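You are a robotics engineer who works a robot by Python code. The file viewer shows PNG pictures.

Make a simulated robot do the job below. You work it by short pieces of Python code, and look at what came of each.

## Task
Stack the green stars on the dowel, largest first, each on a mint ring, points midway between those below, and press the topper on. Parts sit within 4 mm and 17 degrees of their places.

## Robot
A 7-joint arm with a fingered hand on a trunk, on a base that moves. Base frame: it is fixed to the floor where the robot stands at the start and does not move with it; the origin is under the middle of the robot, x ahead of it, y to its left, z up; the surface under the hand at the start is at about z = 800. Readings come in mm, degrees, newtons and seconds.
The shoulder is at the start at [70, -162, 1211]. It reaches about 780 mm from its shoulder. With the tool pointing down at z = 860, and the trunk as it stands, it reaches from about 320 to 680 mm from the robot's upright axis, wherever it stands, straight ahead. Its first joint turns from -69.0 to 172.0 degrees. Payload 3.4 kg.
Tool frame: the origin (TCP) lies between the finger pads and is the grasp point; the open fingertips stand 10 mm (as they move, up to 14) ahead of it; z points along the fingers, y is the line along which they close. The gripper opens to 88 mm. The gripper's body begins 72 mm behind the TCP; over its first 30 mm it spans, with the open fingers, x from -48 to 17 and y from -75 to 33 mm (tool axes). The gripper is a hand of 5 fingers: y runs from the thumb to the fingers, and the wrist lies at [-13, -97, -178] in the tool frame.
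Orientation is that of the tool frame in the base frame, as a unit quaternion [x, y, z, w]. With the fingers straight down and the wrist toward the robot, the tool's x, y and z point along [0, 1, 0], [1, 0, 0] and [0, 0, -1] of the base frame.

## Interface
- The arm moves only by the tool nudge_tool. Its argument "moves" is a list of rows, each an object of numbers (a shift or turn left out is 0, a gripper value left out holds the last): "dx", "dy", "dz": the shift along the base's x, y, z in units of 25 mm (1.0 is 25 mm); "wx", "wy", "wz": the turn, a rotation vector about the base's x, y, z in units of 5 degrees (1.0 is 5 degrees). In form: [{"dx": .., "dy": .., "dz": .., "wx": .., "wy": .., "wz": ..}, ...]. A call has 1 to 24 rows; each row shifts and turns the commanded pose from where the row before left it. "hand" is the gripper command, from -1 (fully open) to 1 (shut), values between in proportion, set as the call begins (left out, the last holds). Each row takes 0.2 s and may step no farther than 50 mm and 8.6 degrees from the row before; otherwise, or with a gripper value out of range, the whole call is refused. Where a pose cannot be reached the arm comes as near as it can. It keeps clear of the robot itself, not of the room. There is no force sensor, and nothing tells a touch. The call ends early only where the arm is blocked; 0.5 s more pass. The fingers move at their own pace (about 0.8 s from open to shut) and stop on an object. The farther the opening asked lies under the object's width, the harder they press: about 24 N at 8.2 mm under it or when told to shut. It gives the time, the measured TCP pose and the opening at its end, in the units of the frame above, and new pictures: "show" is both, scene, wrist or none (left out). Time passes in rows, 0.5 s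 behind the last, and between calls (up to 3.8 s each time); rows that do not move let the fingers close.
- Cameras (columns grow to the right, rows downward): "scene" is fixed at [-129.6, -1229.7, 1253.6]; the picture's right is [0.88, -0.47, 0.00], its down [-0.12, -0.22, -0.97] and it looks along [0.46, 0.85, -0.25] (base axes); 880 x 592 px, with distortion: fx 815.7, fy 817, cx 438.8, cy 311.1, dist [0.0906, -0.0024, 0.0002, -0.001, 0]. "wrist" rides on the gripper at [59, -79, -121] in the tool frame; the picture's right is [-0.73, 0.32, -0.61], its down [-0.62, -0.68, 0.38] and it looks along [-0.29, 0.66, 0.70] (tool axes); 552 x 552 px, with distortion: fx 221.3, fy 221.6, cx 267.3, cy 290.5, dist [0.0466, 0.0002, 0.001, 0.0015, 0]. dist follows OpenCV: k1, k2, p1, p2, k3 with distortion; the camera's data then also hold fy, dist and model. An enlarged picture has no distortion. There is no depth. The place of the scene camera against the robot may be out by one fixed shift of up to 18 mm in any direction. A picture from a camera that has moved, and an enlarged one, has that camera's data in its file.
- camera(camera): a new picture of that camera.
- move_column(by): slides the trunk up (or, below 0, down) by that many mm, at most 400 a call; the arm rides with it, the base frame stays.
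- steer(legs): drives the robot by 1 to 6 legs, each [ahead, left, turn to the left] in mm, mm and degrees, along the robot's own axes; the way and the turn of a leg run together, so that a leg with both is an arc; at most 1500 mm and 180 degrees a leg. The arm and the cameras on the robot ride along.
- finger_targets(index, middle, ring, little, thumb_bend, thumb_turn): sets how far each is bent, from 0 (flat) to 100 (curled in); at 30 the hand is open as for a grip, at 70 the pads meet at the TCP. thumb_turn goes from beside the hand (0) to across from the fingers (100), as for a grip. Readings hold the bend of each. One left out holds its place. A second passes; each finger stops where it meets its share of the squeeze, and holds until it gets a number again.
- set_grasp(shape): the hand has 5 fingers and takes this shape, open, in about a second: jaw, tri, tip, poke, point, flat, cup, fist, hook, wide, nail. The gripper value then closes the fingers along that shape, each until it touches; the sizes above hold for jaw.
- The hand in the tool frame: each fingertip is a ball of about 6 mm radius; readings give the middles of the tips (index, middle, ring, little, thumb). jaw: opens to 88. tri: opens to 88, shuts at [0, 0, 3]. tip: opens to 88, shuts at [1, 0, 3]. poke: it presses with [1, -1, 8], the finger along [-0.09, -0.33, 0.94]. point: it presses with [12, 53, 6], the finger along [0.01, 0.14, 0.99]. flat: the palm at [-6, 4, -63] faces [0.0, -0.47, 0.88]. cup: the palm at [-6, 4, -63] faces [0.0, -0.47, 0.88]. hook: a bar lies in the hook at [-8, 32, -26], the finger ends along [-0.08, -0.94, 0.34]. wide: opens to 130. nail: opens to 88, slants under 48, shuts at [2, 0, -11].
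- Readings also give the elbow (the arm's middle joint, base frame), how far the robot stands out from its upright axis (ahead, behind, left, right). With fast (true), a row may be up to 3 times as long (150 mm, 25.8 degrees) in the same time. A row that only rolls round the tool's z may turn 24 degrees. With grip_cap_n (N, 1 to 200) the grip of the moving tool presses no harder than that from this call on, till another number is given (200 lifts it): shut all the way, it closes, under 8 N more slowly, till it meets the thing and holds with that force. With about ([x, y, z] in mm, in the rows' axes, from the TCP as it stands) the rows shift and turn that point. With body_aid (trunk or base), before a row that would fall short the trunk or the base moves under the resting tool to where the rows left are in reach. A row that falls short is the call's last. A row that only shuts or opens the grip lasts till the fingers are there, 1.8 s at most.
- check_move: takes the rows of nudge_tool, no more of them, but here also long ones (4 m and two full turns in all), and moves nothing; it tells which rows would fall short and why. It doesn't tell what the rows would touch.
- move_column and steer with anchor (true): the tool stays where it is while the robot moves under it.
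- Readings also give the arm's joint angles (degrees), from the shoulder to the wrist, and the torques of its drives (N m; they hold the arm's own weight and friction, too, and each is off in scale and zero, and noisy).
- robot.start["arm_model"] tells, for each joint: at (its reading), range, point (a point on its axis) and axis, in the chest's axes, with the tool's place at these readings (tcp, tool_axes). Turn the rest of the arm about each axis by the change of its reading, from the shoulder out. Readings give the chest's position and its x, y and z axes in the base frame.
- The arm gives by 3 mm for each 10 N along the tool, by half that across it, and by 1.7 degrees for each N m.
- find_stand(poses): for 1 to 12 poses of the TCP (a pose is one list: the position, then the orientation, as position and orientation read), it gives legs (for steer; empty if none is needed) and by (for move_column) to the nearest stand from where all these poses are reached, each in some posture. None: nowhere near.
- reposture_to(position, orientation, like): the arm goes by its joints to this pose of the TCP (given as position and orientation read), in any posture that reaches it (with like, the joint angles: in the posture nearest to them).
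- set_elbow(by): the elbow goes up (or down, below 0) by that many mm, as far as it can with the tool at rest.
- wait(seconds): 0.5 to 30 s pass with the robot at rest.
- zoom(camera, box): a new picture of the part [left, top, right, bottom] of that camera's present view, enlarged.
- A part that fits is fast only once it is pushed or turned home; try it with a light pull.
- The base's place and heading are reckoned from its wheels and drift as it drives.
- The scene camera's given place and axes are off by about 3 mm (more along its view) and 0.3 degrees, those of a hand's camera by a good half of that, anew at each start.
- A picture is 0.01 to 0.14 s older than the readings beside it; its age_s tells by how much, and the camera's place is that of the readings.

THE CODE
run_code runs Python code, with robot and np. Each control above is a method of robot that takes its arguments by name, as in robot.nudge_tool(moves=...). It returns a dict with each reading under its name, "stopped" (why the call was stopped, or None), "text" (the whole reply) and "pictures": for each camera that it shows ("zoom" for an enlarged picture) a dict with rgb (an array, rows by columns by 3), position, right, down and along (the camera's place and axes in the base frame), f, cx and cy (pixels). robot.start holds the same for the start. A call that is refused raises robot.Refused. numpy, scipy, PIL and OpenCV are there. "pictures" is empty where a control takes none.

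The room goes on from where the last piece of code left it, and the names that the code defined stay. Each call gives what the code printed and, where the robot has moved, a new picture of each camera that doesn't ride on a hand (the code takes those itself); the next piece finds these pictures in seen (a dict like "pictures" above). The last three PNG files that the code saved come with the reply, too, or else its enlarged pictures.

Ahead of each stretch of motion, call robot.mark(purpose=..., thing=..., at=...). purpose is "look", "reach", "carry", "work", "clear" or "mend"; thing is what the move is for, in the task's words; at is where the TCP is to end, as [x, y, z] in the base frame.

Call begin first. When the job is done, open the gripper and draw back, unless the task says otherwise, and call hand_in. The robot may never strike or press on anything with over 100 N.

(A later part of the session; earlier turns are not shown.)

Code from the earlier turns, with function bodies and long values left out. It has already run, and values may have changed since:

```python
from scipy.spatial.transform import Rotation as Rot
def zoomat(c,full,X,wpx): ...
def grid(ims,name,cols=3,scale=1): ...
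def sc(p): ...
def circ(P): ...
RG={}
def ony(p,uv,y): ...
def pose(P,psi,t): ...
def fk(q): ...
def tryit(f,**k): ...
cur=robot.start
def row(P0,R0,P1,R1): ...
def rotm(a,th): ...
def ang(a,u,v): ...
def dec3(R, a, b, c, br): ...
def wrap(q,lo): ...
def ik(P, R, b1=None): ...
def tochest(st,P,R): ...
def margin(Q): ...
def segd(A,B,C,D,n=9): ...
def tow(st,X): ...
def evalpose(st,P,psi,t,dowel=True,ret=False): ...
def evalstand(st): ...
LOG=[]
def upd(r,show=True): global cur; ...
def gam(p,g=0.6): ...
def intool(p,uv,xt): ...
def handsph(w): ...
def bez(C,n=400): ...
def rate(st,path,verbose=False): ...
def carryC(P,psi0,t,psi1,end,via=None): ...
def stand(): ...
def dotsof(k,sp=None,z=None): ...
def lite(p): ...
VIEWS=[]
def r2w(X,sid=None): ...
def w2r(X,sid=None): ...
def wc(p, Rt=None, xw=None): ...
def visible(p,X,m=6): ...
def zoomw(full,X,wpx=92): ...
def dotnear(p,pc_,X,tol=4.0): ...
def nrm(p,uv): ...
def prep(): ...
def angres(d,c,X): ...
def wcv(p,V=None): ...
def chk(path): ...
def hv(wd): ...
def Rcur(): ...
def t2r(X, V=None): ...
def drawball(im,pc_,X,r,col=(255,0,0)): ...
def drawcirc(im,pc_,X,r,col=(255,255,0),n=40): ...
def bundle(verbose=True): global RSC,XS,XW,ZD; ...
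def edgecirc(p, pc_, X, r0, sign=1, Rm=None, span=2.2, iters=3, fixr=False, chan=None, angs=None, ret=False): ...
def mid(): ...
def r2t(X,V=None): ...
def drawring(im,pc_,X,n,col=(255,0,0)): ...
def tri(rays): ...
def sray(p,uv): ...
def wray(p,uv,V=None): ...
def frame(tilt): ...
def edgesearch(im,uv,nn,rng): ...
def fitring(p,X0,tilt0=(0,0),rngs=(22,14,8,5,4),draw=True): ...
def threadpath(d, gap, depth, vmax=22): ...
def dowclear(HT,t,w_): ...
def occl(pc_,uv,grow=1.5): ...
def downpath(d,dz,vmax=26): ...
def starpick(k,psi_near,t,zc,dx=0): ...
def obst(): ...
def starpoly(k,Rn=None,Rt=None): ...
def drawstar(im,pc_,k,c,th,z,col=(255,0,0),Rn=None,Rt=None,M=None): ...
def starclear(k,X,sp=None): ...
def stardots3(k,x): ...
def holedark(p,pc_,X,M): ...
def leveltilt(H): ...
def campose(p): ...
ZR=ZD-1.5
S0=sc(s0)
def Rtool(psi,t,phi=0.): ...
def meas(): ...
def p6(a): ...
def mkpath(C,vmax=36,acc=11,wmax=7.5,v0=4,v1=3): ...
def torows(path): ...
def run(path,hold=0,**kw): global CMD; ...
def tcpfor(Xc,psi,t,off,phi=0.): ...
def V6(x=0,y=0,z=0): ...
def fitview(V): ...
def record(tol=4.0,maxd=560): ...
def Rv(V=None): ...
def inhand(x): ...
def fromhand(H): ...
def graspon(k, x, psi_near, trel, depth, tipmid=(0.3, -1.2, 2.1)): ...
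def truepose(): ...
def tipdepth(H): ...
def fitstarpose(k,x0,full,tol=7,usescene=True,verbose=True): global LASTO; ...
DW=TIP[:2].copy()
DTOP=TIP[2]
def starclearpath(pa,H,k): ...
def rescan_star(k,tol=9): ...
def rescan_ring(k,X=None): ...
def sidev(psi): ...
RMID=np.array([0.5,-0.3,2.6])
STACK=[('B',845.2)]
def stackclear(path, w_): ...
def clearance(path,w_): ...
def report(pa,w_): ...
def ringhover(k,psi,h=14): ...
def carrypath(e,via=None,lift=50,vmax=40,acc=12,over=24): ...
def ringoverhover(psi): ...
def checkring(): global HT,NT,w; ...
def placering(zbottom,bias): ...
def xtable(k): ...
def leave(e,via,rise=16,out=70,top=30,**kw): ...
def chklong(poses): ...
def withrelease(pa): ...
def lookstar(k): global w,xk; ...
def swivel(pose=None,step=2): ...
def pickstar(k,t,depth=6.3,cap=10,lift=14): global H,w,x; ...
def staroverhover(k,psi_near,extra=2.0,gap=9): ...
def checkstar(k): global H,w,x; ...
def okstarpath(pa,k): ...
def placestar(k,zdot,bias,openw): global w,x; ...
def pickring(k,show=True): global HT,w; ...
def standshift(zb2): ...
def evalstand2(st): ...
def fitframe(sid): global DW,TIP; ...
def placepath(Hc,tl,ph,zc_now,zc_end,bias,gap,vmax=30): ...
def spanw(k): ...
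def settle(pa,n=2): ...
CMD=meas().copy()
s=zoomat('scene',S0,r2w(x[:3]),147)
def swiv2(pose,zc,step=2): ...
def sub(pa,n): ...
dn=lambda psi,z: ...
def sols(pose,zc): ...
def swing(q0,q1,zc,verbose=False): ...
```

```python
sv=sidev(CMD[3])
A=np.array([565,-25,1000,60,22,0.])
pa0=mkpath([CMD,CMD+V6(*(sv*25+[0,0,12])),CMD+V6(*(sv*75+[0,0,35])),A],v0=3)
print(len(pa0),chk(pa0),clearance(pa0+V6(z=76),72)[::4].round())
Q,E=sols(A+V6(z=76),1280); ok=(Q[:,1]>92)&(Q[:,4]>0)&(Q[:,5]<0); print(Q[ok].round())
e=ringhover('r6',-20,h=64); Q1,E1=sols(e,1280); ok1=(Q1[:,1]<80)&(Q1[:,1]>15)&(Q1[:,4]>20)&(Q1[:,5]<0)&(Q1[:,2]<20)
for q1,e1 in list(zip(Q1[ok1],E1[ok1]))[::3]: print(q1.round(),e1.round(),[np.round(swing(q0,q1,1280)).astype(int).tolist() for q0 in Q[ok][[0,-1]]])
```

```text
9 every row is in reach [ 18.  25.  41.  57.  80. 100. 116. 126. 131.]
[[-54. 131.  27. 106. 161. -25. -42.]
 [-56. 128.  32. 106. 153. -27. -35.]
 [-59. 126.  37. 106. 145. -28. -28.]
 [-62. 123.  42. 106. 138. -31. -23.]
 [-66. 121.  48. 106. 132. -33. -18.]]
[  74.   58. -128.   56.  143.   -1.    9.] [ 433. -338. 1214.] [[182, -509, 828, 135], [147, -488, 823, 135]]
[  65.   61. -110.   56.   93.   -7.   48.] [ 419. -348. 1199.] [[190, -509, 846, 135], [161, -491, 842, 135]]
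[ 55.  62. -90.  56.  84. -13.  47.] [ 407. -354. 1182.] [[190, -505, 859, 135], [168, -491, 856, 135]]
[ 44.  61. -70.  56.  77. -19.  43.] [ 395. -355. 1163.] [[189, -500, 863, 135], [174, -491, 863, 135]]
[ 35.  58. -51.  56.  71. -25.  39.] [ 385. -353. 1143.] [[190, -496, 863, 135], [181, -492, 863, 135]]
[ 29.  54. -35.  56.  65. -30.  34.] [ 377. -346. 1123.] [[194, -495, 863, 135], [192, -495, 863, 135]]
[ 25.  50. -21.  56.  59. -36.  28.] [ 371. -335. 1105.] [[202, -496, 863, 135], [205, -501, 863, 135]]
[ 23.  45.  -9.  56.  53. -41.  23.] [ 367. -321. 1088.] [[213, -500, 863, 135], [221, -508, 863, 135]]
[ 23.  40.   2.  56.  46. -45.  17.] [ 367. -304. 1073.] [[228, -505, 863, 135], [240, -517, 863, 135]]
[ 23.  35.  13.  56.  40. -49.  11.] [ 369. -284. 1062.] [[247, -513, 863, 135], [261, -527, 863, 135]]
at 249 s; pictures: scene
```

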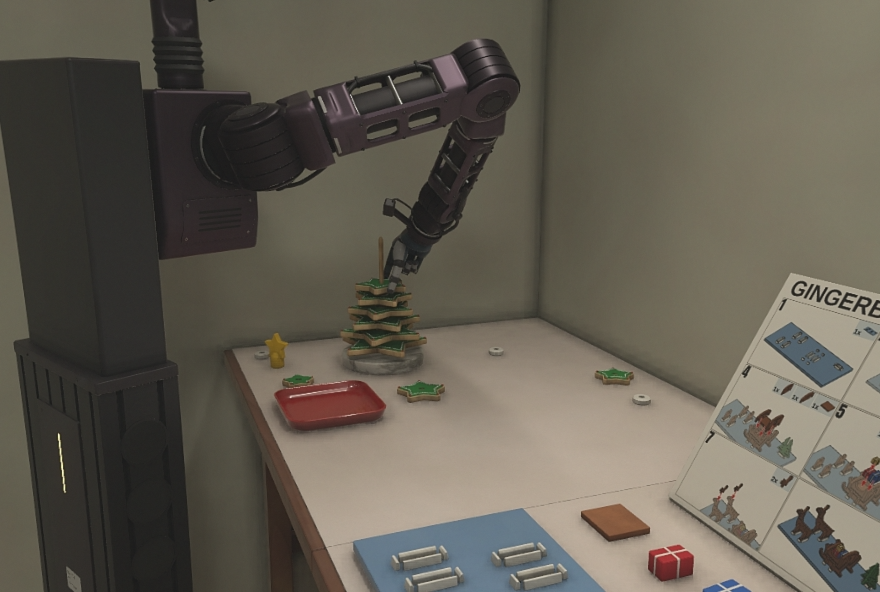

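```python
for A in ([545,-130,1005,48,22,0],[560,-160,990,40,22,0],[590,-170,990,35,22,0],[540,-150,980,40,22,0]):
    A=np.array(A,float)
    pa0=mkpath([CMD,CMD+V6(*(sv*25+[0,0,10])),CMD+V6(*(sv*80+[0,0,30])),A],v0=3)
    print(A,len(pa0),chk(pa0))
    Q,E=sols(A+V6(z=76),1280); ok=(Q[:,1]>88)&(Q[:,4]>0)&(Q[:,5]<0); print(Q[ok][[0,-1]].round())
    for q1,e1 in list(zip(Q1[ok1],E1[ok1]))[6:16:3]: print('  ',q1.round(),e1.round(),[np.round(swing(q0,q1,1280)).astype(int).tolist() for q0 in Q[ok][[0,-1]]])
```

```text
[ 545. -130. 1005.   48.   22.    0.] 12 every row is in reach
[[-28. 118.  -0. 114. 159. -25. -42.]
 [-54.  97.  42. 114. 117. -42.  -9.]]
   [ 55.  62. -90.  56.  84. -13.  47.] [ 407. -354. 1182.] [[109, -467, 859, 207], [67, -435, 850, 208]]
   [ 44.  61. -70.  56.  77. -19.  43.] [ 395. -355. 1163.] [[106, -464, 863, 207], [76, -443, 860, 208]]
   [ 35.  58. -51.  56.  71. -25.  39.] [ 385. -353. 1143.] [[105, -461, 863, 207], [89, -451, 863, 208]]
   [ 29.  54. -35.  56.  65. -30.  34.] [ 377. -346. 1123.] [[108, -458, 863, 207], [103, -459, 863, 208]]
[ 560. -160.  990.   40.   22.    0.] 12 every row is in reach
[[-26. 115.  -6. 112. 157. -22. -40.]
 [-45.  94.  31. 112. 114. -40.  -6.]]
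   [ 55.  62. -90.  56.  84. -13.  47.] [ 407. -354. 1182.] [[102, -466, 857, 243], [59, -428, 849, 243]]
   [ 44.  61. -70.  56.  77. -19.  43.] [ 395. -355. 1163.] [[96, -463, 863, 243], [62, -436, 860, 243]]
   [ 35.  58. -51.  56.  71. -25.  39.] [ 385. -353. 1143.] [[94, -460, 863, 243], [72, -444, 863, 243]]
   [ 29.  54. -35.  56.  65. -30.  34.] [ 377. -346. 1123.] [[95, -457, 863, 243], [85, -451, 863, 243]]
[ 590. -170.  990.   35.   22.    0.] 13 every row is in reach
[[-30. 115.  -1. 106. 157. -22. -36.]
 [-65.  95.  52. 106. 113. -40.  -3.]]
   [ 55.  62. -90.  56.  84. -13.  47.] [ 407. -354. 1182.] [[119, -479, 857, 270], [92, -457, 844, 270]]
   [ 44.  61. -70.  56.  77. -19.  43.] [ 395. -355. 1163.] [[113, -475, 863, 270], [101, -464, 856, 270]]
   [ 35.  58. -51.  56.  71. -25.  39.] [ 385. -353. 1143.] [[109, -472, 863, 270], [113, -473, 862, 270]]
   [ 29.  54. -35.  56.  65. -30.  34.] [ 377. -346. 1123.] [[109, -469, 863, 270], [128, -482, 863, 270]]
[ 540. -150.  980.   40.   22.    0.] 12 every row is in reach
[[-24. 114.  -8. 117. 153. -17. -37.]
 [ 18.  89. -31. 117. 105. -41.   1.]]
   [ 55.  62. -90.  56.  84. -13.  47.] [ 407. -354. 1182.] [[88, -454, 858, 224], [22, -390, 863, 224]]
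   [ 44.  61. -70.  56.  77. -19.  43.] [ 395. -355. 1163.] [[84, -451, 863, 224], [17, -390, 863, 224]]
   [ 35.  58. -51.  56.  71. -25.  39.] [ 385. -353. 1143.] [[83, -449, 863, 224], [31, -390, 863, 224]]
   [ 29.  54. -35.  56.  65. -30.  34.] [ 377. -346. 1123.] [[87, -446, 863, 224], [48, -391, 863, 224]]
at 249 s; pictures: scene
```

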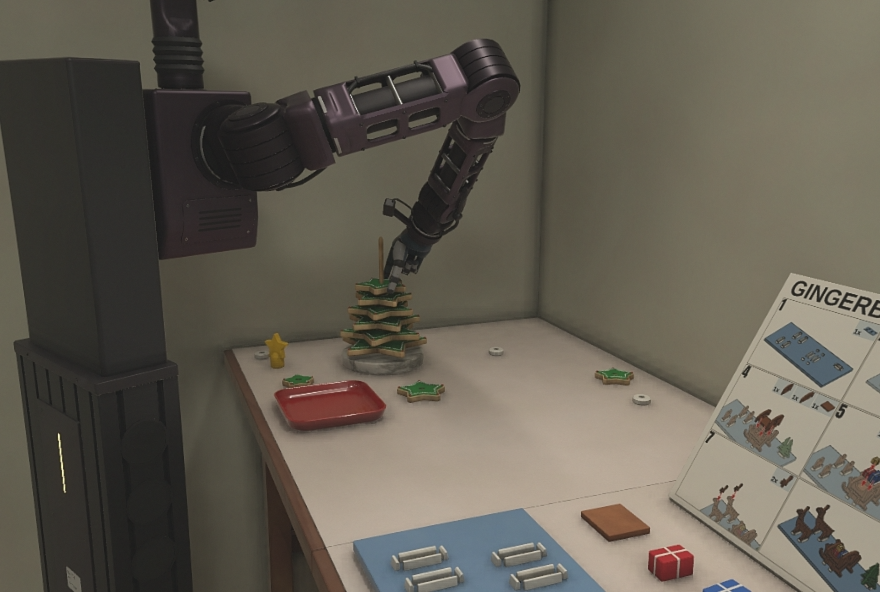

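```python
A=np.array([550,-150,1061,42,22,0.])
robot.mark(purpose='clear',thing='green star',at=[477.,78.5,1025.])
r=robot.move_column(by=76); upd(r); CMD=meas().copy()
sv=sidev(CMD[3])
pa0=mkpath([CMD,CMD+V6(*(sv*25+[0,0,10])),CMD+V6(*(sv*80+[0,0,30])),A],v0=4,v1=8)
c=chk(pa0); print(c); assert c.startswith('every')
robot.mark(purpose='reach',thing='mint ring',at=[float(a) for a in ringhover('r6',-20,h=0)[:3]])
run(pa0,hand=hv(46))
q0=np.array(cur['joint angles']); zc=stand()[3]
e=ringhover('r6',-20,h=60); Q1,E1=sols(e,zc); ok1=(Q1[:,1]<80)&(Q1[:,1]>15)&(Q1[:,4]>20)&(Q1[:,5]<0)&(Q1[:,2]<20)
for q1,e1 in list(zip(Q1[ok1],E1[ok1]))[3:20:2]: print('  ',q1.round(),e1.round(),np.round(swing(q0,q1,zc)).astype(int).tolist())
```

```text
stopped: None | P [479.6, 77.6, 1024.2] w 72.6 q [-66.2, 147.0, 35.1, 113.9, 162.8, -9.5, -42.4] elb [482.4, -223.3, 1363.3] t 250.3
every row is in reach
t 252.8 P [547.7, -151.0, 1060.9] err [-2.3 -1.  -0.1 -0.2 -0.  -0. ] w 44.8 q [-26, 108, 0, 115, 134, -24, -21] tips [1.2, 29.1, 2.7] [-0.3, -29.0, 2.8] tip
   [  64.   60. -109.   54.   94.   -7.   47.] [ 420. -346. 1196.] [82, -444, 839, 226]
   [ 57.  61. -96.  54.  87. -11.  47.] [ 412. -351. 1185.] [78, -446, 849, 226]
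   [ 50.  61. -82.  54.  82. -15.  45.] [ 404. -353. 1173.] [77, -447, 857, 226]
   [ 44.  60. -70.  54.  77. -18.  43.] [ 396. -354. 1161.] [78, -447, 859, 226]
   [ 38.  58. -57.  54.  73. -22.  40.] [ 389. -352. 1148.] [80, -447, 859, 226]
   [ 33.  56. -46.  54.  69. -26.  36.] [ 383. -349. 1135.] [84, -447, 859, 226]
   [ 29.  54. -36.  54.  65. -30.  33.] [ 378. -344. 1123.] [89, -447, 859, 226]
   [ 26.  51. -26.  54.  61. -33.  30.] [ 374. -338. 1111.] [95, -447, 859, 226]
   [ 24.  48. -17.  54.  57. -36.  26.] [ 371. -329. 1099.] [103, -449, 859, 226]
at 253 s; pictures: scene
```

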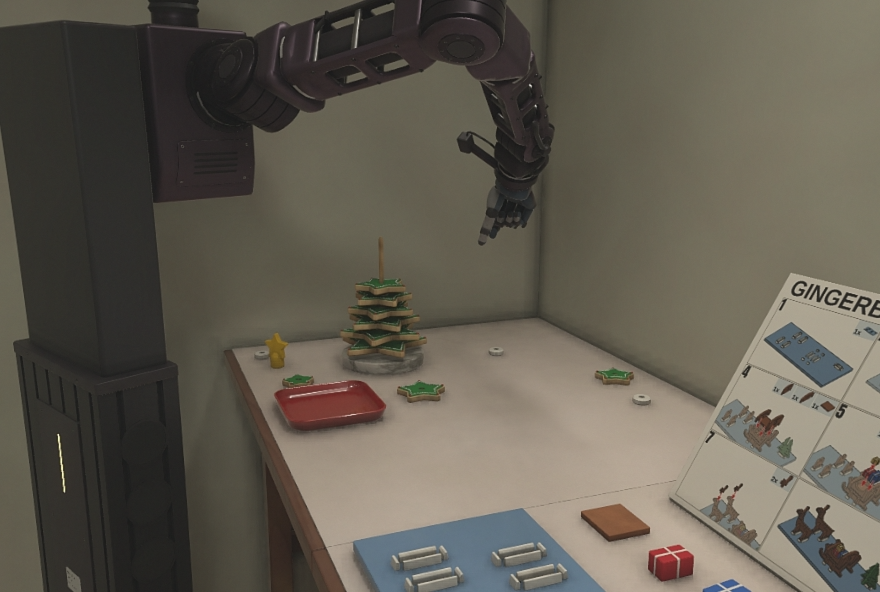

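```python
e=ringhover('r6',-20,h=60)
qt=Rot.from_matrix(Rtool(*e[3:])).as_quat()
r=robot.reposture_to(position=[float(a) for a in e[:3]],orientation=[float(a) for a in qt],like=[44,60,-70,54,77,-18,43]); upd(r); print(r['text'])
CMD=e.copy(); print((meas()-CMD).round(2))
assert np.abs(meas()-CMD).max()<4
pa=mkpath([CMD,ringhover('r6',-20)],v0=6,v1=3); print(chk(pa))
run(pa)
w=robot.camera(camera='wrist')['pictures']['wrist']
X=w2r([*RG['r6'],ZR]); grid([gam(w,0.8),gam(zoomw(w,X,130),0.8)],'g.png',2)
```

```text
stopped: None | P [742.0, -304.0, 868.7] w 44.9 q [41.9, 60.0, -65.8, 55.7, 73.7, -20.0, 43.9] elb [391.3, -355.7, 1156.4] t 255.4
time: 255.4
position: [742.0, -304.0, 868.7]
orientation: [0.804, 0.564, 0.155, -0.11]
gripper_width: 44.9
shape: tip
bend: [49.0, 93.0, 95.0, 96.0, 50.0, 100.0]
fingertips: [[1.2, 29.1, 2.7], [-6.1, -2.9, -40.4], [-20.8, -6.6, -46.8], [-31.1, -7.5, -52.4], [-0.3, -29.0, 2.8]]
joint angles: [41.9, 60.0, -65.8, 55.7, 73.7, -20.0, 43.9]
joint torques: [9.89, 9.24, 4.27, 1.31, -0.12, 0.58, 0.19]
elbow: [391.3, -355.7, 1156.4]
trunk travel left (down, up): [-767.0, 173.0]
robot x, y, heading: [81.8, -18.4, 17.4]
stands out: [581.0, 261.0, 261.0, 543.0]
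chest position: [82.0, -21.0, 1281.1]
chest axes: [[0.954, 0.2999, -0.0004], [-0.2999, 0.954, 0.0025], [0.0012, -0.0022, 1.0]]
[ 0.8  -0.1  -0.75  0.12 -0.09  0.12]
every row is in reach
t 256.7 P [740.1, -303.9, 822.7] err [-1.1 -0.  -0.7  0.1 -0.1  0.1] w 44.9 q [39, 51, -61, 41, 91, -17, 20] tips [1.2, 29.1, 2.7] [-0.3, -29.0, 2.8] tip
at 257 s; pictures: scene, g.png
```

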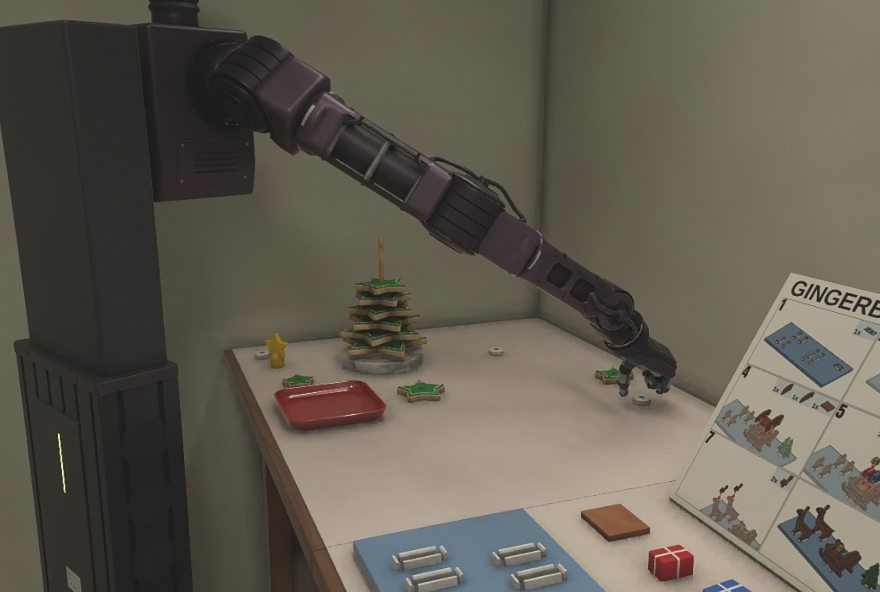

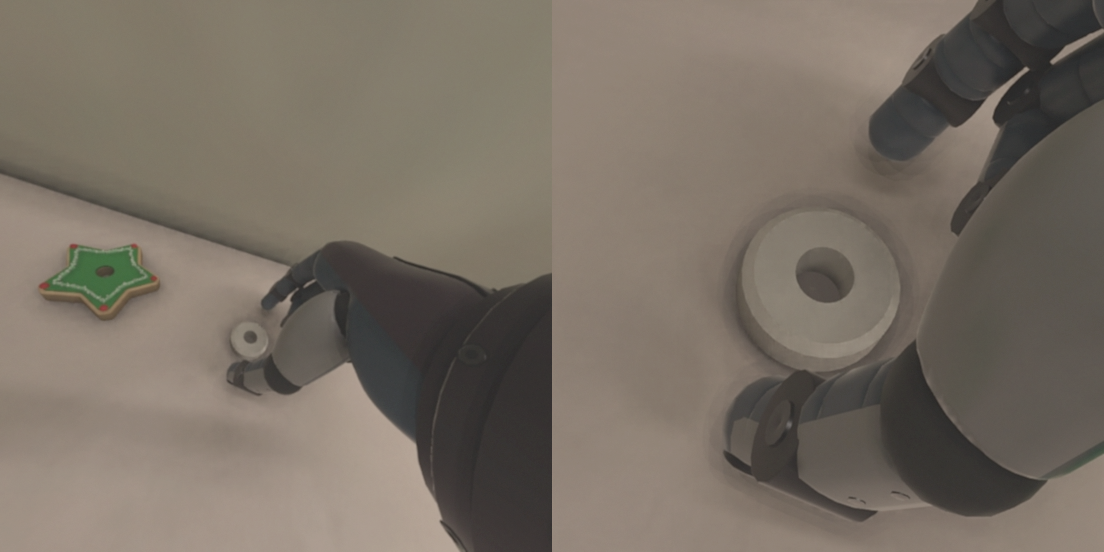

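```python
print(chk([CMD,CMD-V6(z=15)]))
pickring('r6')
def fullcheck(pa,zend,n=19):
    P=sub(pa,n); last=P[-1]; return chklong(P+[last-V6(z=(last[2]-zend)*a) for a in (0.33,0.66,1)])
e=ringoverhover(55); pa=settle(carrypath(e,over=18),1); report(pa,28); print(fullcheck(pa,950))
```

```text
every row is in reach
view 73 dots 5 true-cmd [-1.6  -1.32 -0.48]
ring r6 [ 741.62 -302.48  811.03] vs scene [ 0.21 -0.03  0.  ] 5.19 1.0
shift [  1.82   1.28 -13.12]
t 258.5 P [743.4, -301.6, 811.2] err [ 0.4  1.   0.9  0.1 -0.3  0.1] w 41.6 q [38, 47, -57, 35, 96, -18, 10] tips [0.4, 27.0, 3.4] [-0.4, -28.3, 3.1] tip
t 259.9 P [743.6, -301.8, 811.4] err [ 0.6  0.8  1.1  0.1 -0.1  0.1] w 21.8 q [38, 47, -57, 35, 96, -18, 10] tips [0.5, 16.0, 2.6] [0.0, -16.8, 2.4] tip
view 74 dots 5 true-cmd [-0.9  -0.14  1.51]
held [ 741.41 -303.52  811.17] [-0.017 -0.01   1.   ] 0.94 tool [-1.14 -0.41  0.26] tips under top [1.57, 1.55]
rows 20 margin 13 every row is in reach
 dowel [374, 374, 373, 368, 355, 337, 319, 303, 289, 276, 262, 231, 198, 161, 124, 88, 55, 33, 24, 19, 14]
 stack [312, 312, 314, 315, 311, 303, 294, 286, 267, 247, 225, 202, 178, 154, 133, 117, 110, 108, 105, 97, 90]
 z [810, 810, 820, 839, 865, 894, 922, 947, 971, 994, 1015, 1033, 1048, 1059, 1066, 1069, 1070, 1069, 1066, 1058, 1051]
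every row is in reach
at 260 s; pictures: scene, g.png
```

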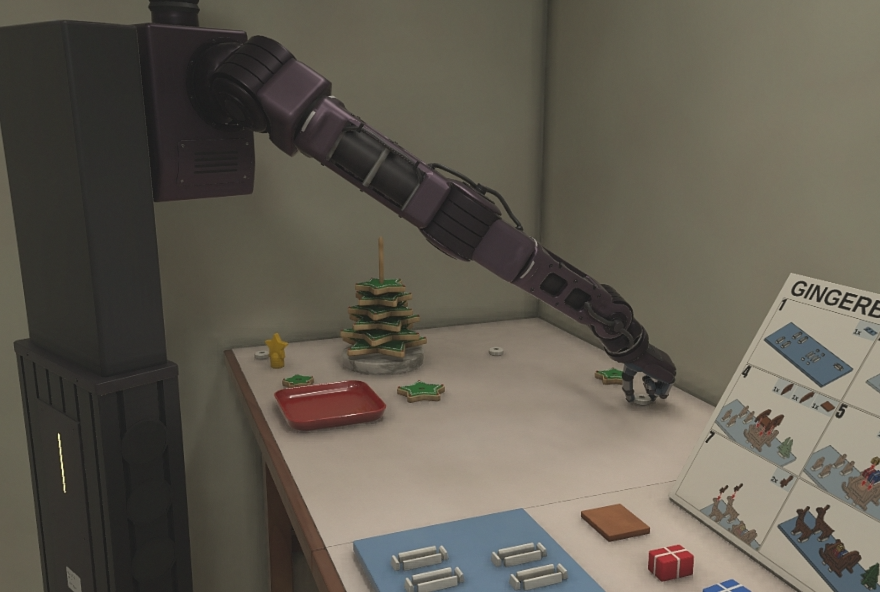

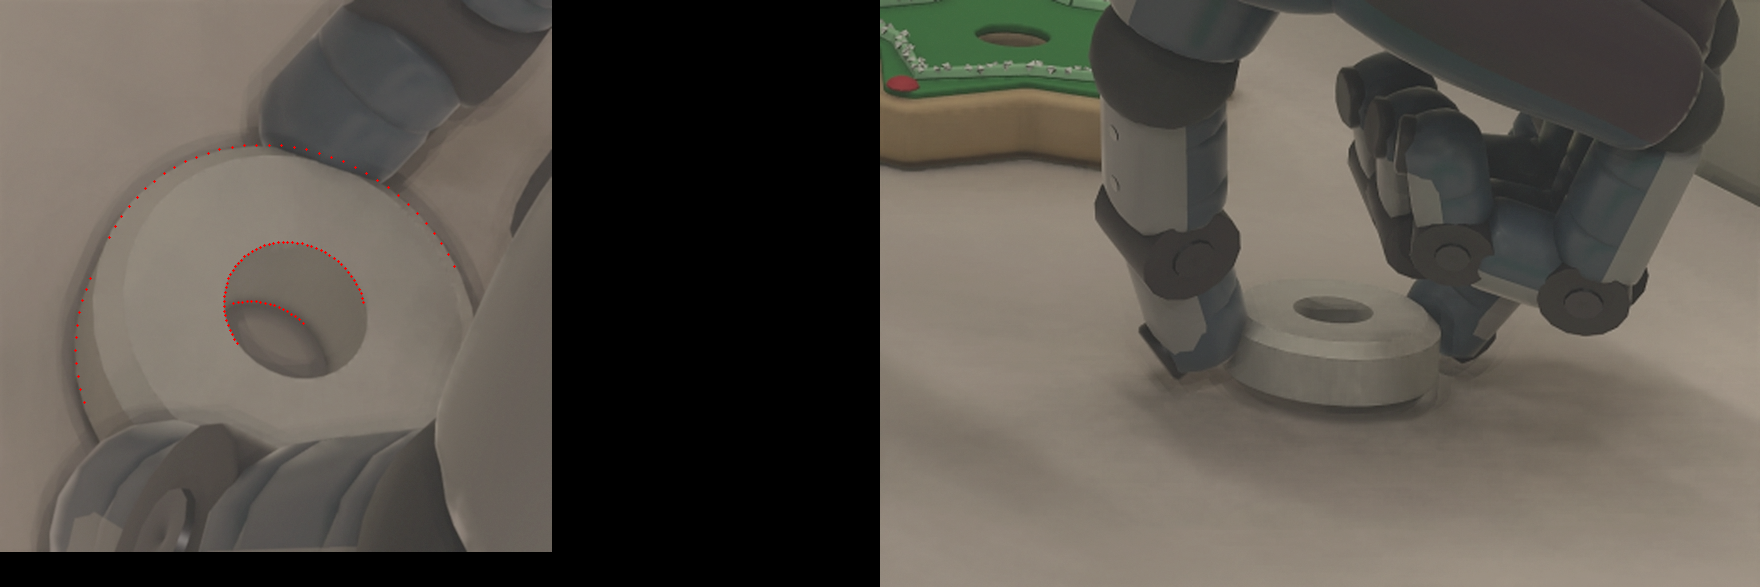

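```python
print(RMID)
for i,l in enumerate(LOG):
    if l['gripper_width']<30: print(i,l['time'],l['position'],l['gripper_width'],l['fingertips'][0],l['fingertips'][4])
for i,V in enumerate(VIEWS):
    if V['cmd'][2]<813 and abs(V['cmd'][4]-22)<0.1: print(i,V['cmd'].round(1),(V['P']+V['n'][:3]).round(1))
s=zoomat('scene',S0,[*RG['r6'],808],40); grid([gam(s,0.7)],'g.png',1)
```

```text
[ 0.5 -0.3  2.6]
5 10.2 [585.3, -292.3, 810.0] 24.3 [1.3, 16.1, 3.4] [1.0, -18.0, 1.7]
6 14.0 [490.2, 64.1, 1053.8] 22.4 [0.6, 16.7, 3.2] [0.2, -18.4, 2.5]
7 16.6 [468.8, 77.1, 1010.3] 22.4 [0.6, 16.7, 3.2] [0.2, -18.4, 2.5]
8 19.2 [467.1, 79.6, 833.3] 22.9 [0.6, 16.7, 3.2] [0.2, -18.4, 2.5]
18 37.0 [478.1, 65.4, 1053.5] 3.3 [1.5, 3.3, 2.5] [0.2, -13.6, 3.4]
32 63.2 [437.9, -211.7, 810.0] 28.1 [0.1, 16.9, 1.5] [0.9, -18.1, 1.7]
33 66.6 [467.9, 77.7, 1050.8] 23.6 [0.3, 17.3, 3.4] [0.5, -17.4, 2.0]
34 70.2 [466.4, 81.0, 854.3] 23.6 [0.3, 17.3, 3.4] [0.3, -18.7, 2.6]
45 105.4 [411.7, -213.8, 810.3] 21.4 [1.2, 16.5, 4.0] [-0.3, -18.0, 1.4]
46 109.7 [466.9, 77.6, 1050.7] 22.1 [1.2, 16.2, 3.2] [-0.3, -18.0, 1.4]
47 113.0 [469.7, 77.1, 875.8] 21.7 [1.2, 16.2, 3.2] [0.6, -17.7, 2.4]
58 154.4 [615.3, 34.0, 810.6] 22.0 [-0.1, 13.8, 3.8] [-0.2, -20.3, 3.4]
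59 157.3 [489.8, 73.7, 1053.5] 21.5 [-0.5, 14.9, 2.7] [0.8, -20.6, 3.7]
60 161.1 [468.2, 83.4, 896.1] 21.8 [-0.5, 14.9, 2.7] [-0.1, -19.6, 2.3]
69 193.2 [787.8, -121.7, 810.7] 25.3 [-0.5, 15.7, 3.3] [-0.1, -17.9, 2.2]
70 197.7 [467.7, 83.1, 1051.0] 23.7 [-0.5, 15.7, 3.3] [-0.1, -17.9, 2.2]
71 200.9 [467.0, 81.1, 918.5] 23.7 [-0.5, 15.7, 3.3] [-0.1, -17.9, 2.2]
80 222.9 [637.6, 161.0, 811.7] 24.5 [0.0, 15.6, 2.6] [-0.3, -19.1, 2.4]
81 224.2 [638.1, 160.4, 872.3] 23.6 [0.0, 15.6, 2.6] [-0.3, -19.1, 2.4]
82 227.1 [468.2, 85.2, 1049.5] 23.6 [0.0, 15.6, 2.6] [-0.3, -19.1, 2.4]
83 230.1 [465.5, 83.1, 938.3] 23.6 [0.0, 15.6, 2.6] [-0.3, -19.1, 2.4]
96 259.9 [743.6, -301.8, 811.4] 21.8 [0.5, 16.0, 2.6] [0.0, -16.8, 2.4]
Traceback (most recent call last):
  File "code114", line 5, in <module>
    if V['cmd'][2]<813 and abs(V['cmd'][4]-22)<0.1: print(i,V['cmd'].round(1),(V['P']+V['n'][:3]).round(1))
       ~^^^^^^^
KeyError: 'cmd'
at 260 s; pictures: none, as the robot has not moved
```

```python
s=zoomat('scene',S0,[*RG['r6'],808],44); im=gam(s,0.7).copy()
for j in (0,4): drawball(im,sc(s),r2w(t2r(cur['fingertips'][j])),6)
grid([im],'g.png',1)
print([t2r(cur['fingertips'][j]).round(1) for j in (0,4)], VIEWS[-1]['n'].round(2))
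```

```text
[array([ 757.7, -306.8,  809.6]), array([ 726.6, -296.2,  809.6])] [ 1.01  0.01  1.06  0.03 -0.04  0.08]
at 260 s; pictures: g.png
```

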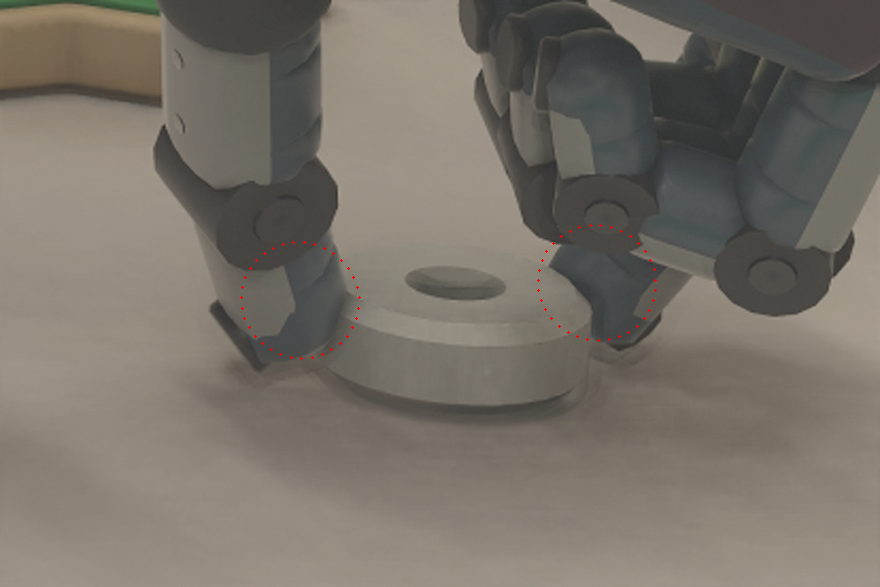

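```python
robot.mark(purpose='mend',thing='mint ring',at=[float(a) for a in CMD[:3]-[0,0,2.2]])
run([CMD,CMD,CMD+V6(z=-2.2)],hand=hv(34))
run([CMD],hold=1,hand=1)
Xr=w2r([*RG['r6'],ZR])
w=record(); p=zoomw(w,Xr,56); Xf,nf,inl,im=fitring(p,Xr); HT=r2t(Xf)
print('held',Xf.round(2),nf.round(3),round(inl,2),'tool',HT.round(2),'tips under top',[round(float(Xf[2]-t2r(cur['fingertips'][j])[2]),2) for j in (0,4)])
s=zoomat('scene',S0,r2w(Xr),60); grid([im,gam(s,0.8)],'g.png',2)
e=ringoverhover(55); pa=settle(carrypath(e,over=18),1); report(pa,28); print(fullcheck(pa,950))
```

```text
t 261.3 P [743.2, -302.4, 810.7] err [ 0.2  0.2  2.6  0.2 -0.  -0.1] w 34.5 q [38, 47, -56, 33, 97, -18, 8] tips [0.2, 23.9, 4.0] [-0.1, -24.2, 1.8] tip
t 262.1 P [743.4, -304.1, 811.0] err [ 0.4 -1.5  2.9 -0.   0.1 -0.2] w 20.0 q [38, 47, -56, 33, 97, -18, 8] tips [0.3, 17.7, 3.6] [0.5, -18.8, 3.2] tip
view 75 dots 5 true-cmd [-0.43 -1.09  3.12]
held [ 742.02 -303.7   811.05] [-0.023 -0.006  1.   ] 0.88 tool [-0.25 -0.53  0.11] tips under top [2.98, 2.63]
rows 20 margin 11 every row is in reach
 dowel [374, 374, 373, 368, 355, 337, 319, 303, 289, 276, 263, 232, 199, 162, 125, 88, 55, 33, 24, 18, 14]
 stack [311, 311, 314, 314, 311, 303, 294, 285, 267, 247, 226, 202, 179, 154, 133, 117, 110, 108, 105, 97, 90]
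 z [808, 808, 818, 837, 863, 892, 920, 946, 970, 993, 1013, 1032, 1047, 1059, 1066, 1069, 1070, 1069, 1066, 1057, 1051]
every row is in reach
at 262 s; pictures: scene, g.png
```

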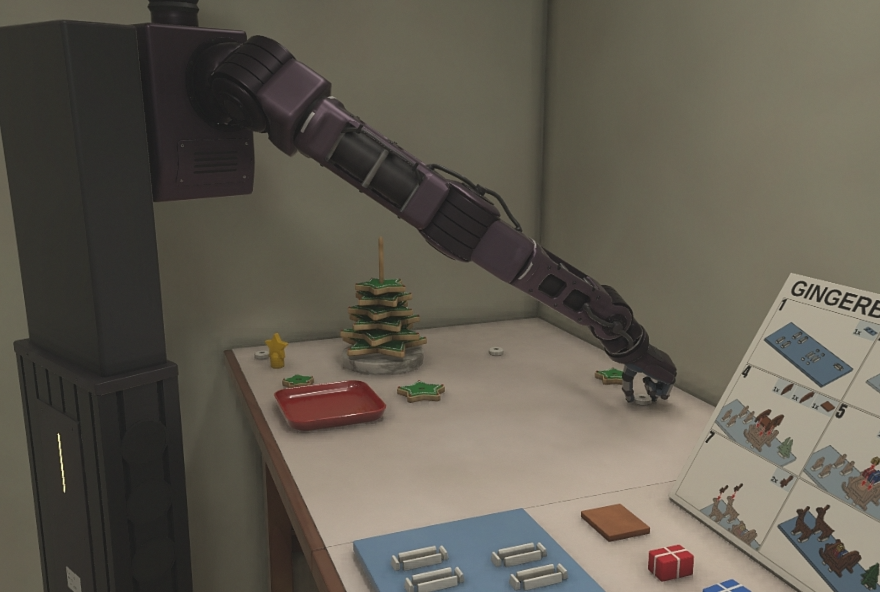

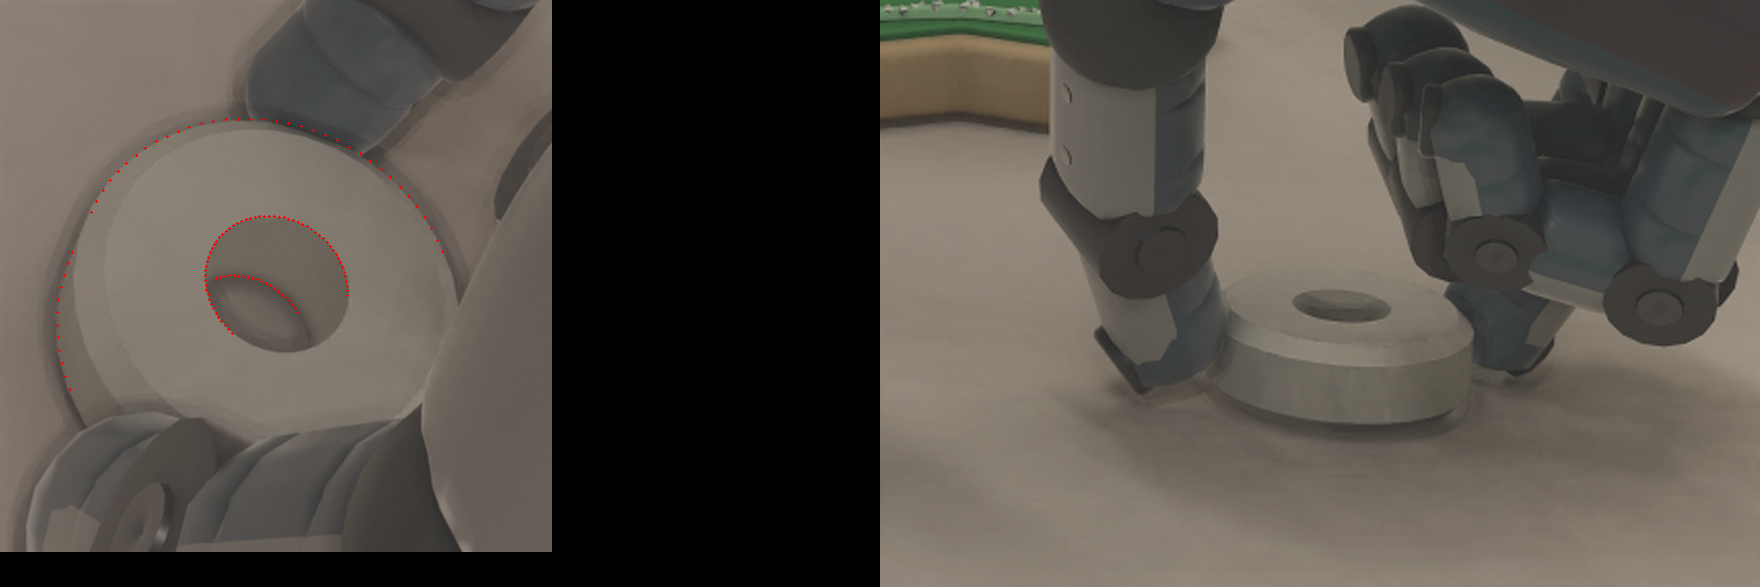

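```python
robot.mark(purpose='carry',thing='mint ring',at=[float(e[0]),float(e[1]),960.])
run(pa)
checkring()
```

```text
t 267.2 P [467.1, 82.6, 1048.9] err [ 0.7  0.3 -1.7 -0.2 -0.1  0. ] w 20.4 q [61, 50, -71, 127, 66, -57, 45] tips [-0.3, 15.2, 2.6] [0.3, -19.1, 0.6] tip
view 76 dots 4 true-cmd [ 0.67  0.14 -1.01]
ring [ 468.3    80.67 1049.28] off tip [ 1.57 -1.47 11.28] [-0.019  0.016  1.   ] 0.8 tool [-2.02 -0.74 -0.48] was [-0.25 -0.53  0.11]
at 267 s; pictures: scene, g.png
```

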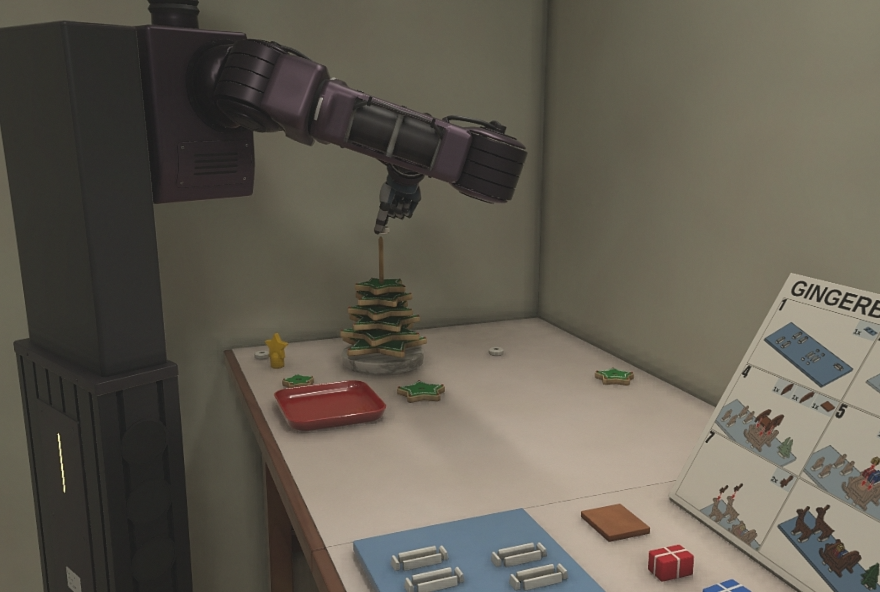

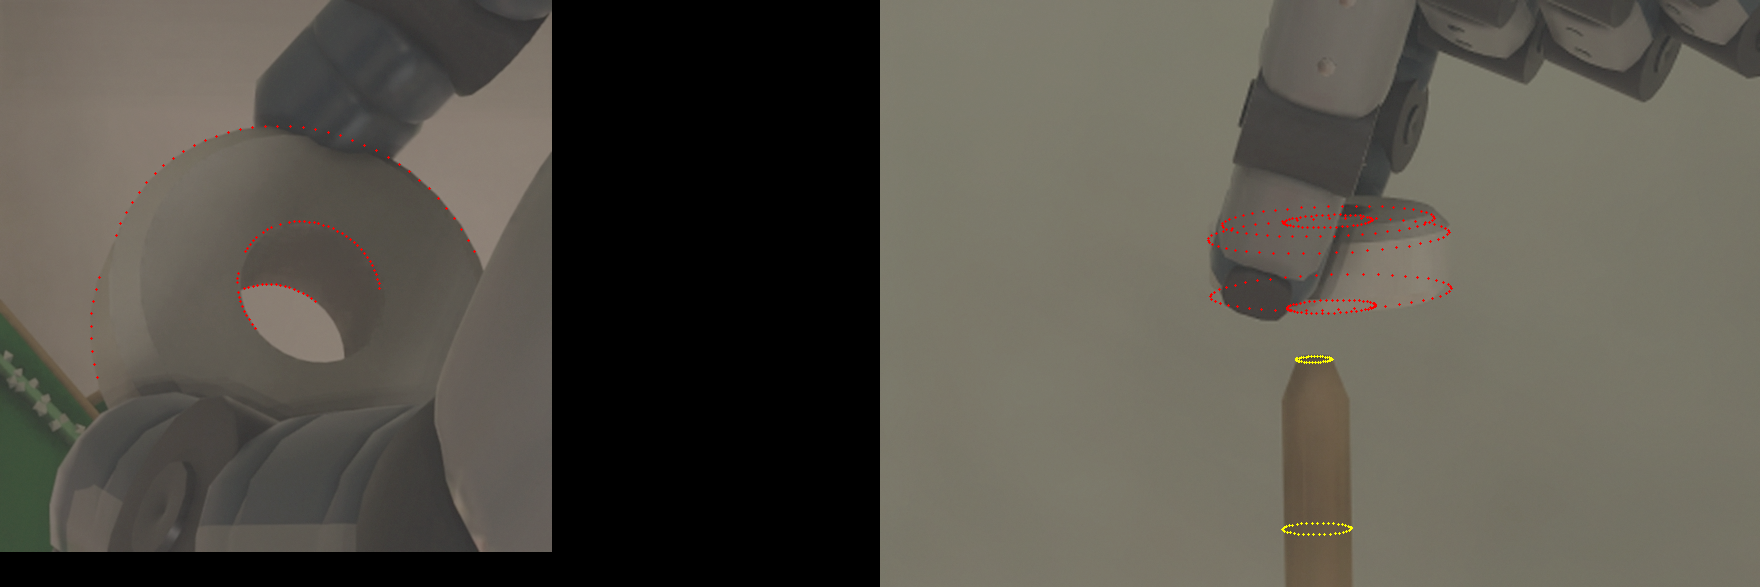

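```python
placering(STACK[-1][1]-0.4,[0.8,0.6,0.3])
w=record(); Xh=t2r(HT); p=zoomw(w,Xh,70); s=zoomat('scene',S0,r2w(Xh),90); grid([gam(p,0.8),gam(s,0.8)],'g.png',2); print(Xh.round(2))
```

```text
12 [-1.7  1.  -2.1  0.   0.   0. ] every row is in reach
t 269.8 P [464.7, 82.6, 961.2] err [ 0.  -0.7  1.2 -0.2 -0.2  0.2] w 20.3 q [50, 48, -75, 120, 55, -47, 40] tips [-0.3, 15.2, 2.6] [-0.9, -17.7, 1.9] tip
view 77 dots 1 true-cmd [ 0.6  -0.3   0.47]
[466.53  81.23 960.2 ]
at 270 s; pictures: scene, g.png
```

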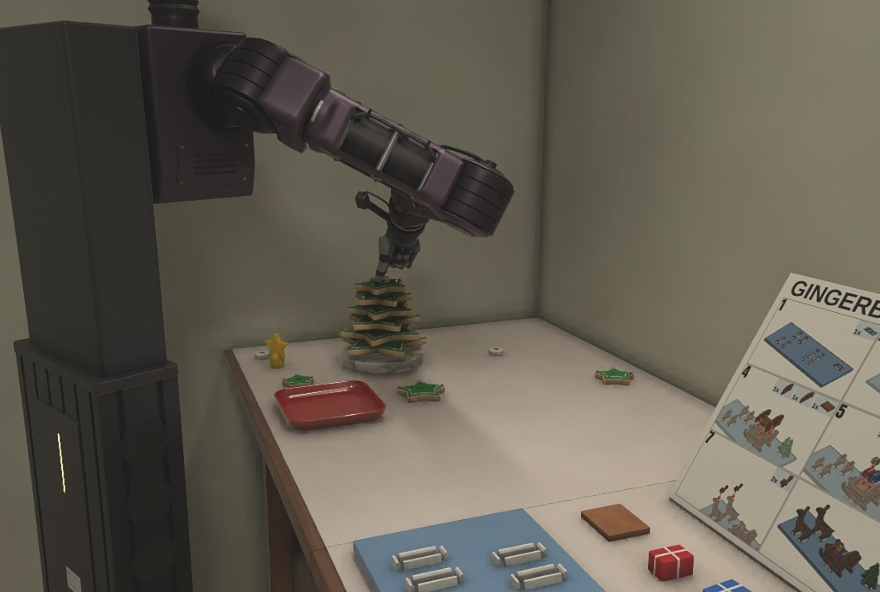

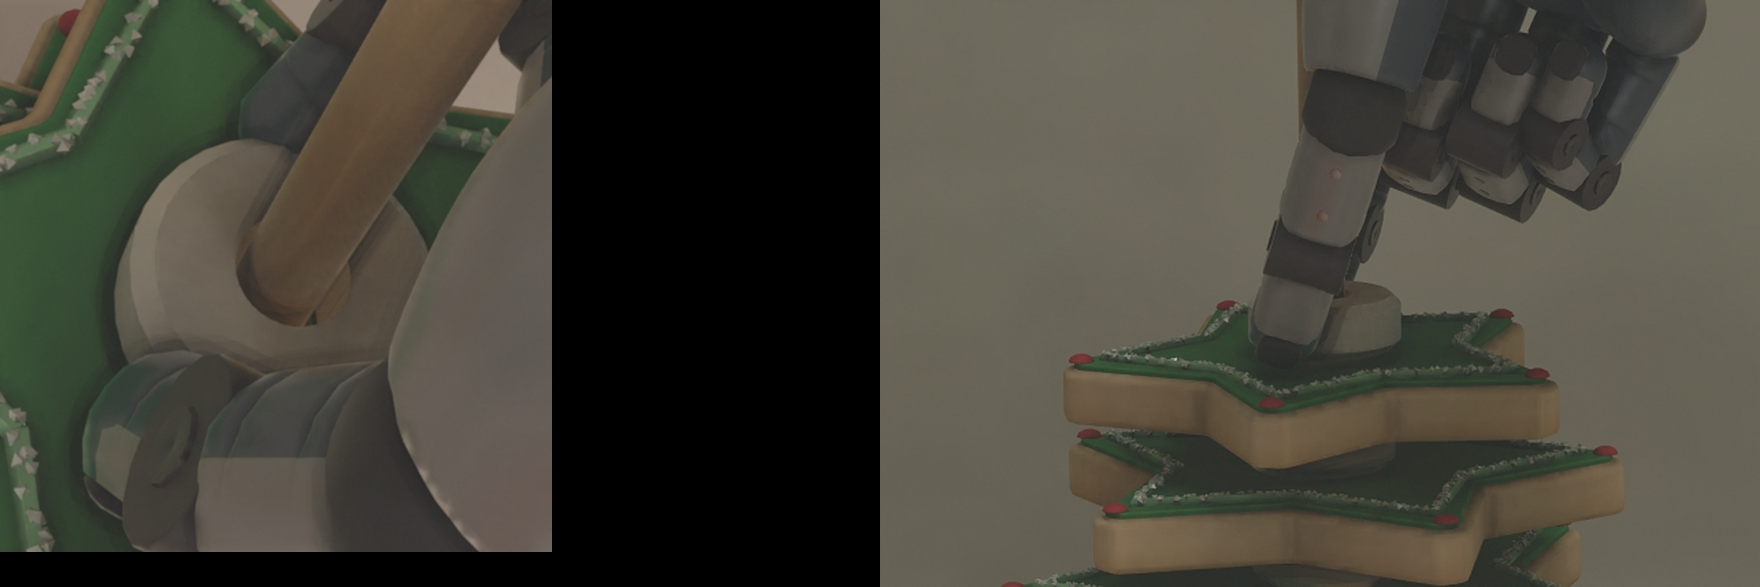

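```python
k='G'; G=graspon(k,xtable(k),52,20,5.0); e=G+V6(z=16); print(G.round(1),spanw(k))
mo=lambda a:CMD[3:]+(e[3:]-CMD[3:])*a
pa=withrelease(leave(e,[np.r_[500,-70,935,mo(0.7)]],rise=14,out=60,top=24)); report(pa,spanw(k)+12); print(pa[:,:3].round().astype(int).tolist())
```

```text
[ 459.4 -113.2  809.4   51.7   20.     0. ] 50.00888486244401
rows 13 margin 24 every row is in reach
 dowel [3, 3, 4, 17, 39, 55, 73, 95, 115, 132, 144, 151, 154, 155]
 stack [-1, 0, 6, 17, 20, 18, 29, 43, 55, 63, 67, 72, 75, 75]
 z [960, 961, 967, 977, 980, 972, 958, 939, 917, 890, 866, 846, 832, 825]
[[465, 83, 960], [465, 83, 961], [466, 83, 967], [476, 75, 977], [497, 56, 980], [506, 23, 972], [505, -10, 958], [499, -40, 939], [490, -66, 917], [479, -87, 890], [469, -101, 866], [463, -109, 846], [460, -113, 832], [459, -113, 825]]
at 270 s; pictures: scene
```

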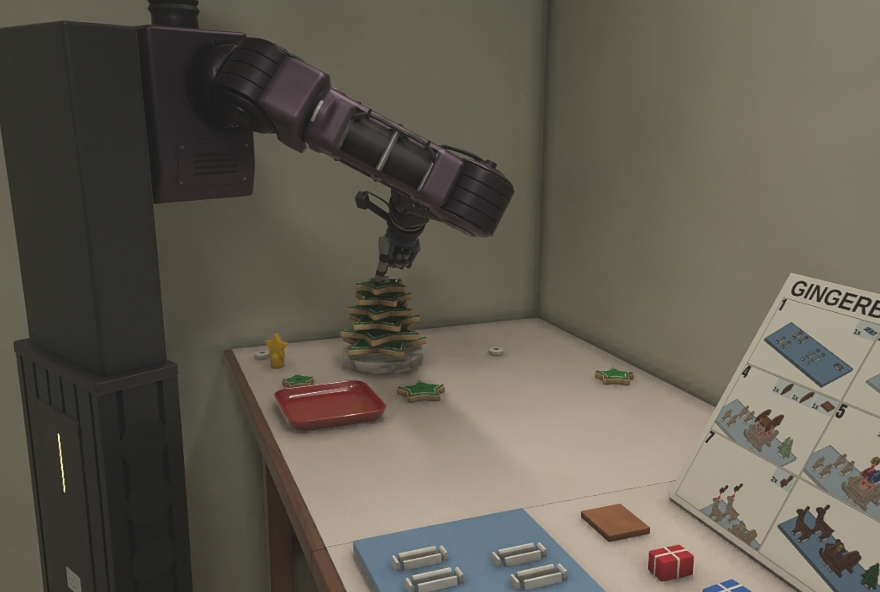

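```python
robot.mark(purpose='reach',thing='green star',at=[float(a) for a in G[:3]])
run(pa,hand=hv(spanw(k)+12))
lookstar(k)
```

```text
t 273.7 P [459.3, -114.0, 822.8] err [-0.1 -0.8 -2.6  0.1 -0.2 -0.2] w 65.5 q [31, 69, -82, 103, 94, -13, -18] tips [-0.5, 37.3, 3.6] [0.1, -38.1, 2.7] tip
view 78 dots 4 true-cmd [-0.13 -0.35 -1.78]
dots of G seen 3 clear [5.94, 5.03]
at 274 s; pictures: scene, g.png
```

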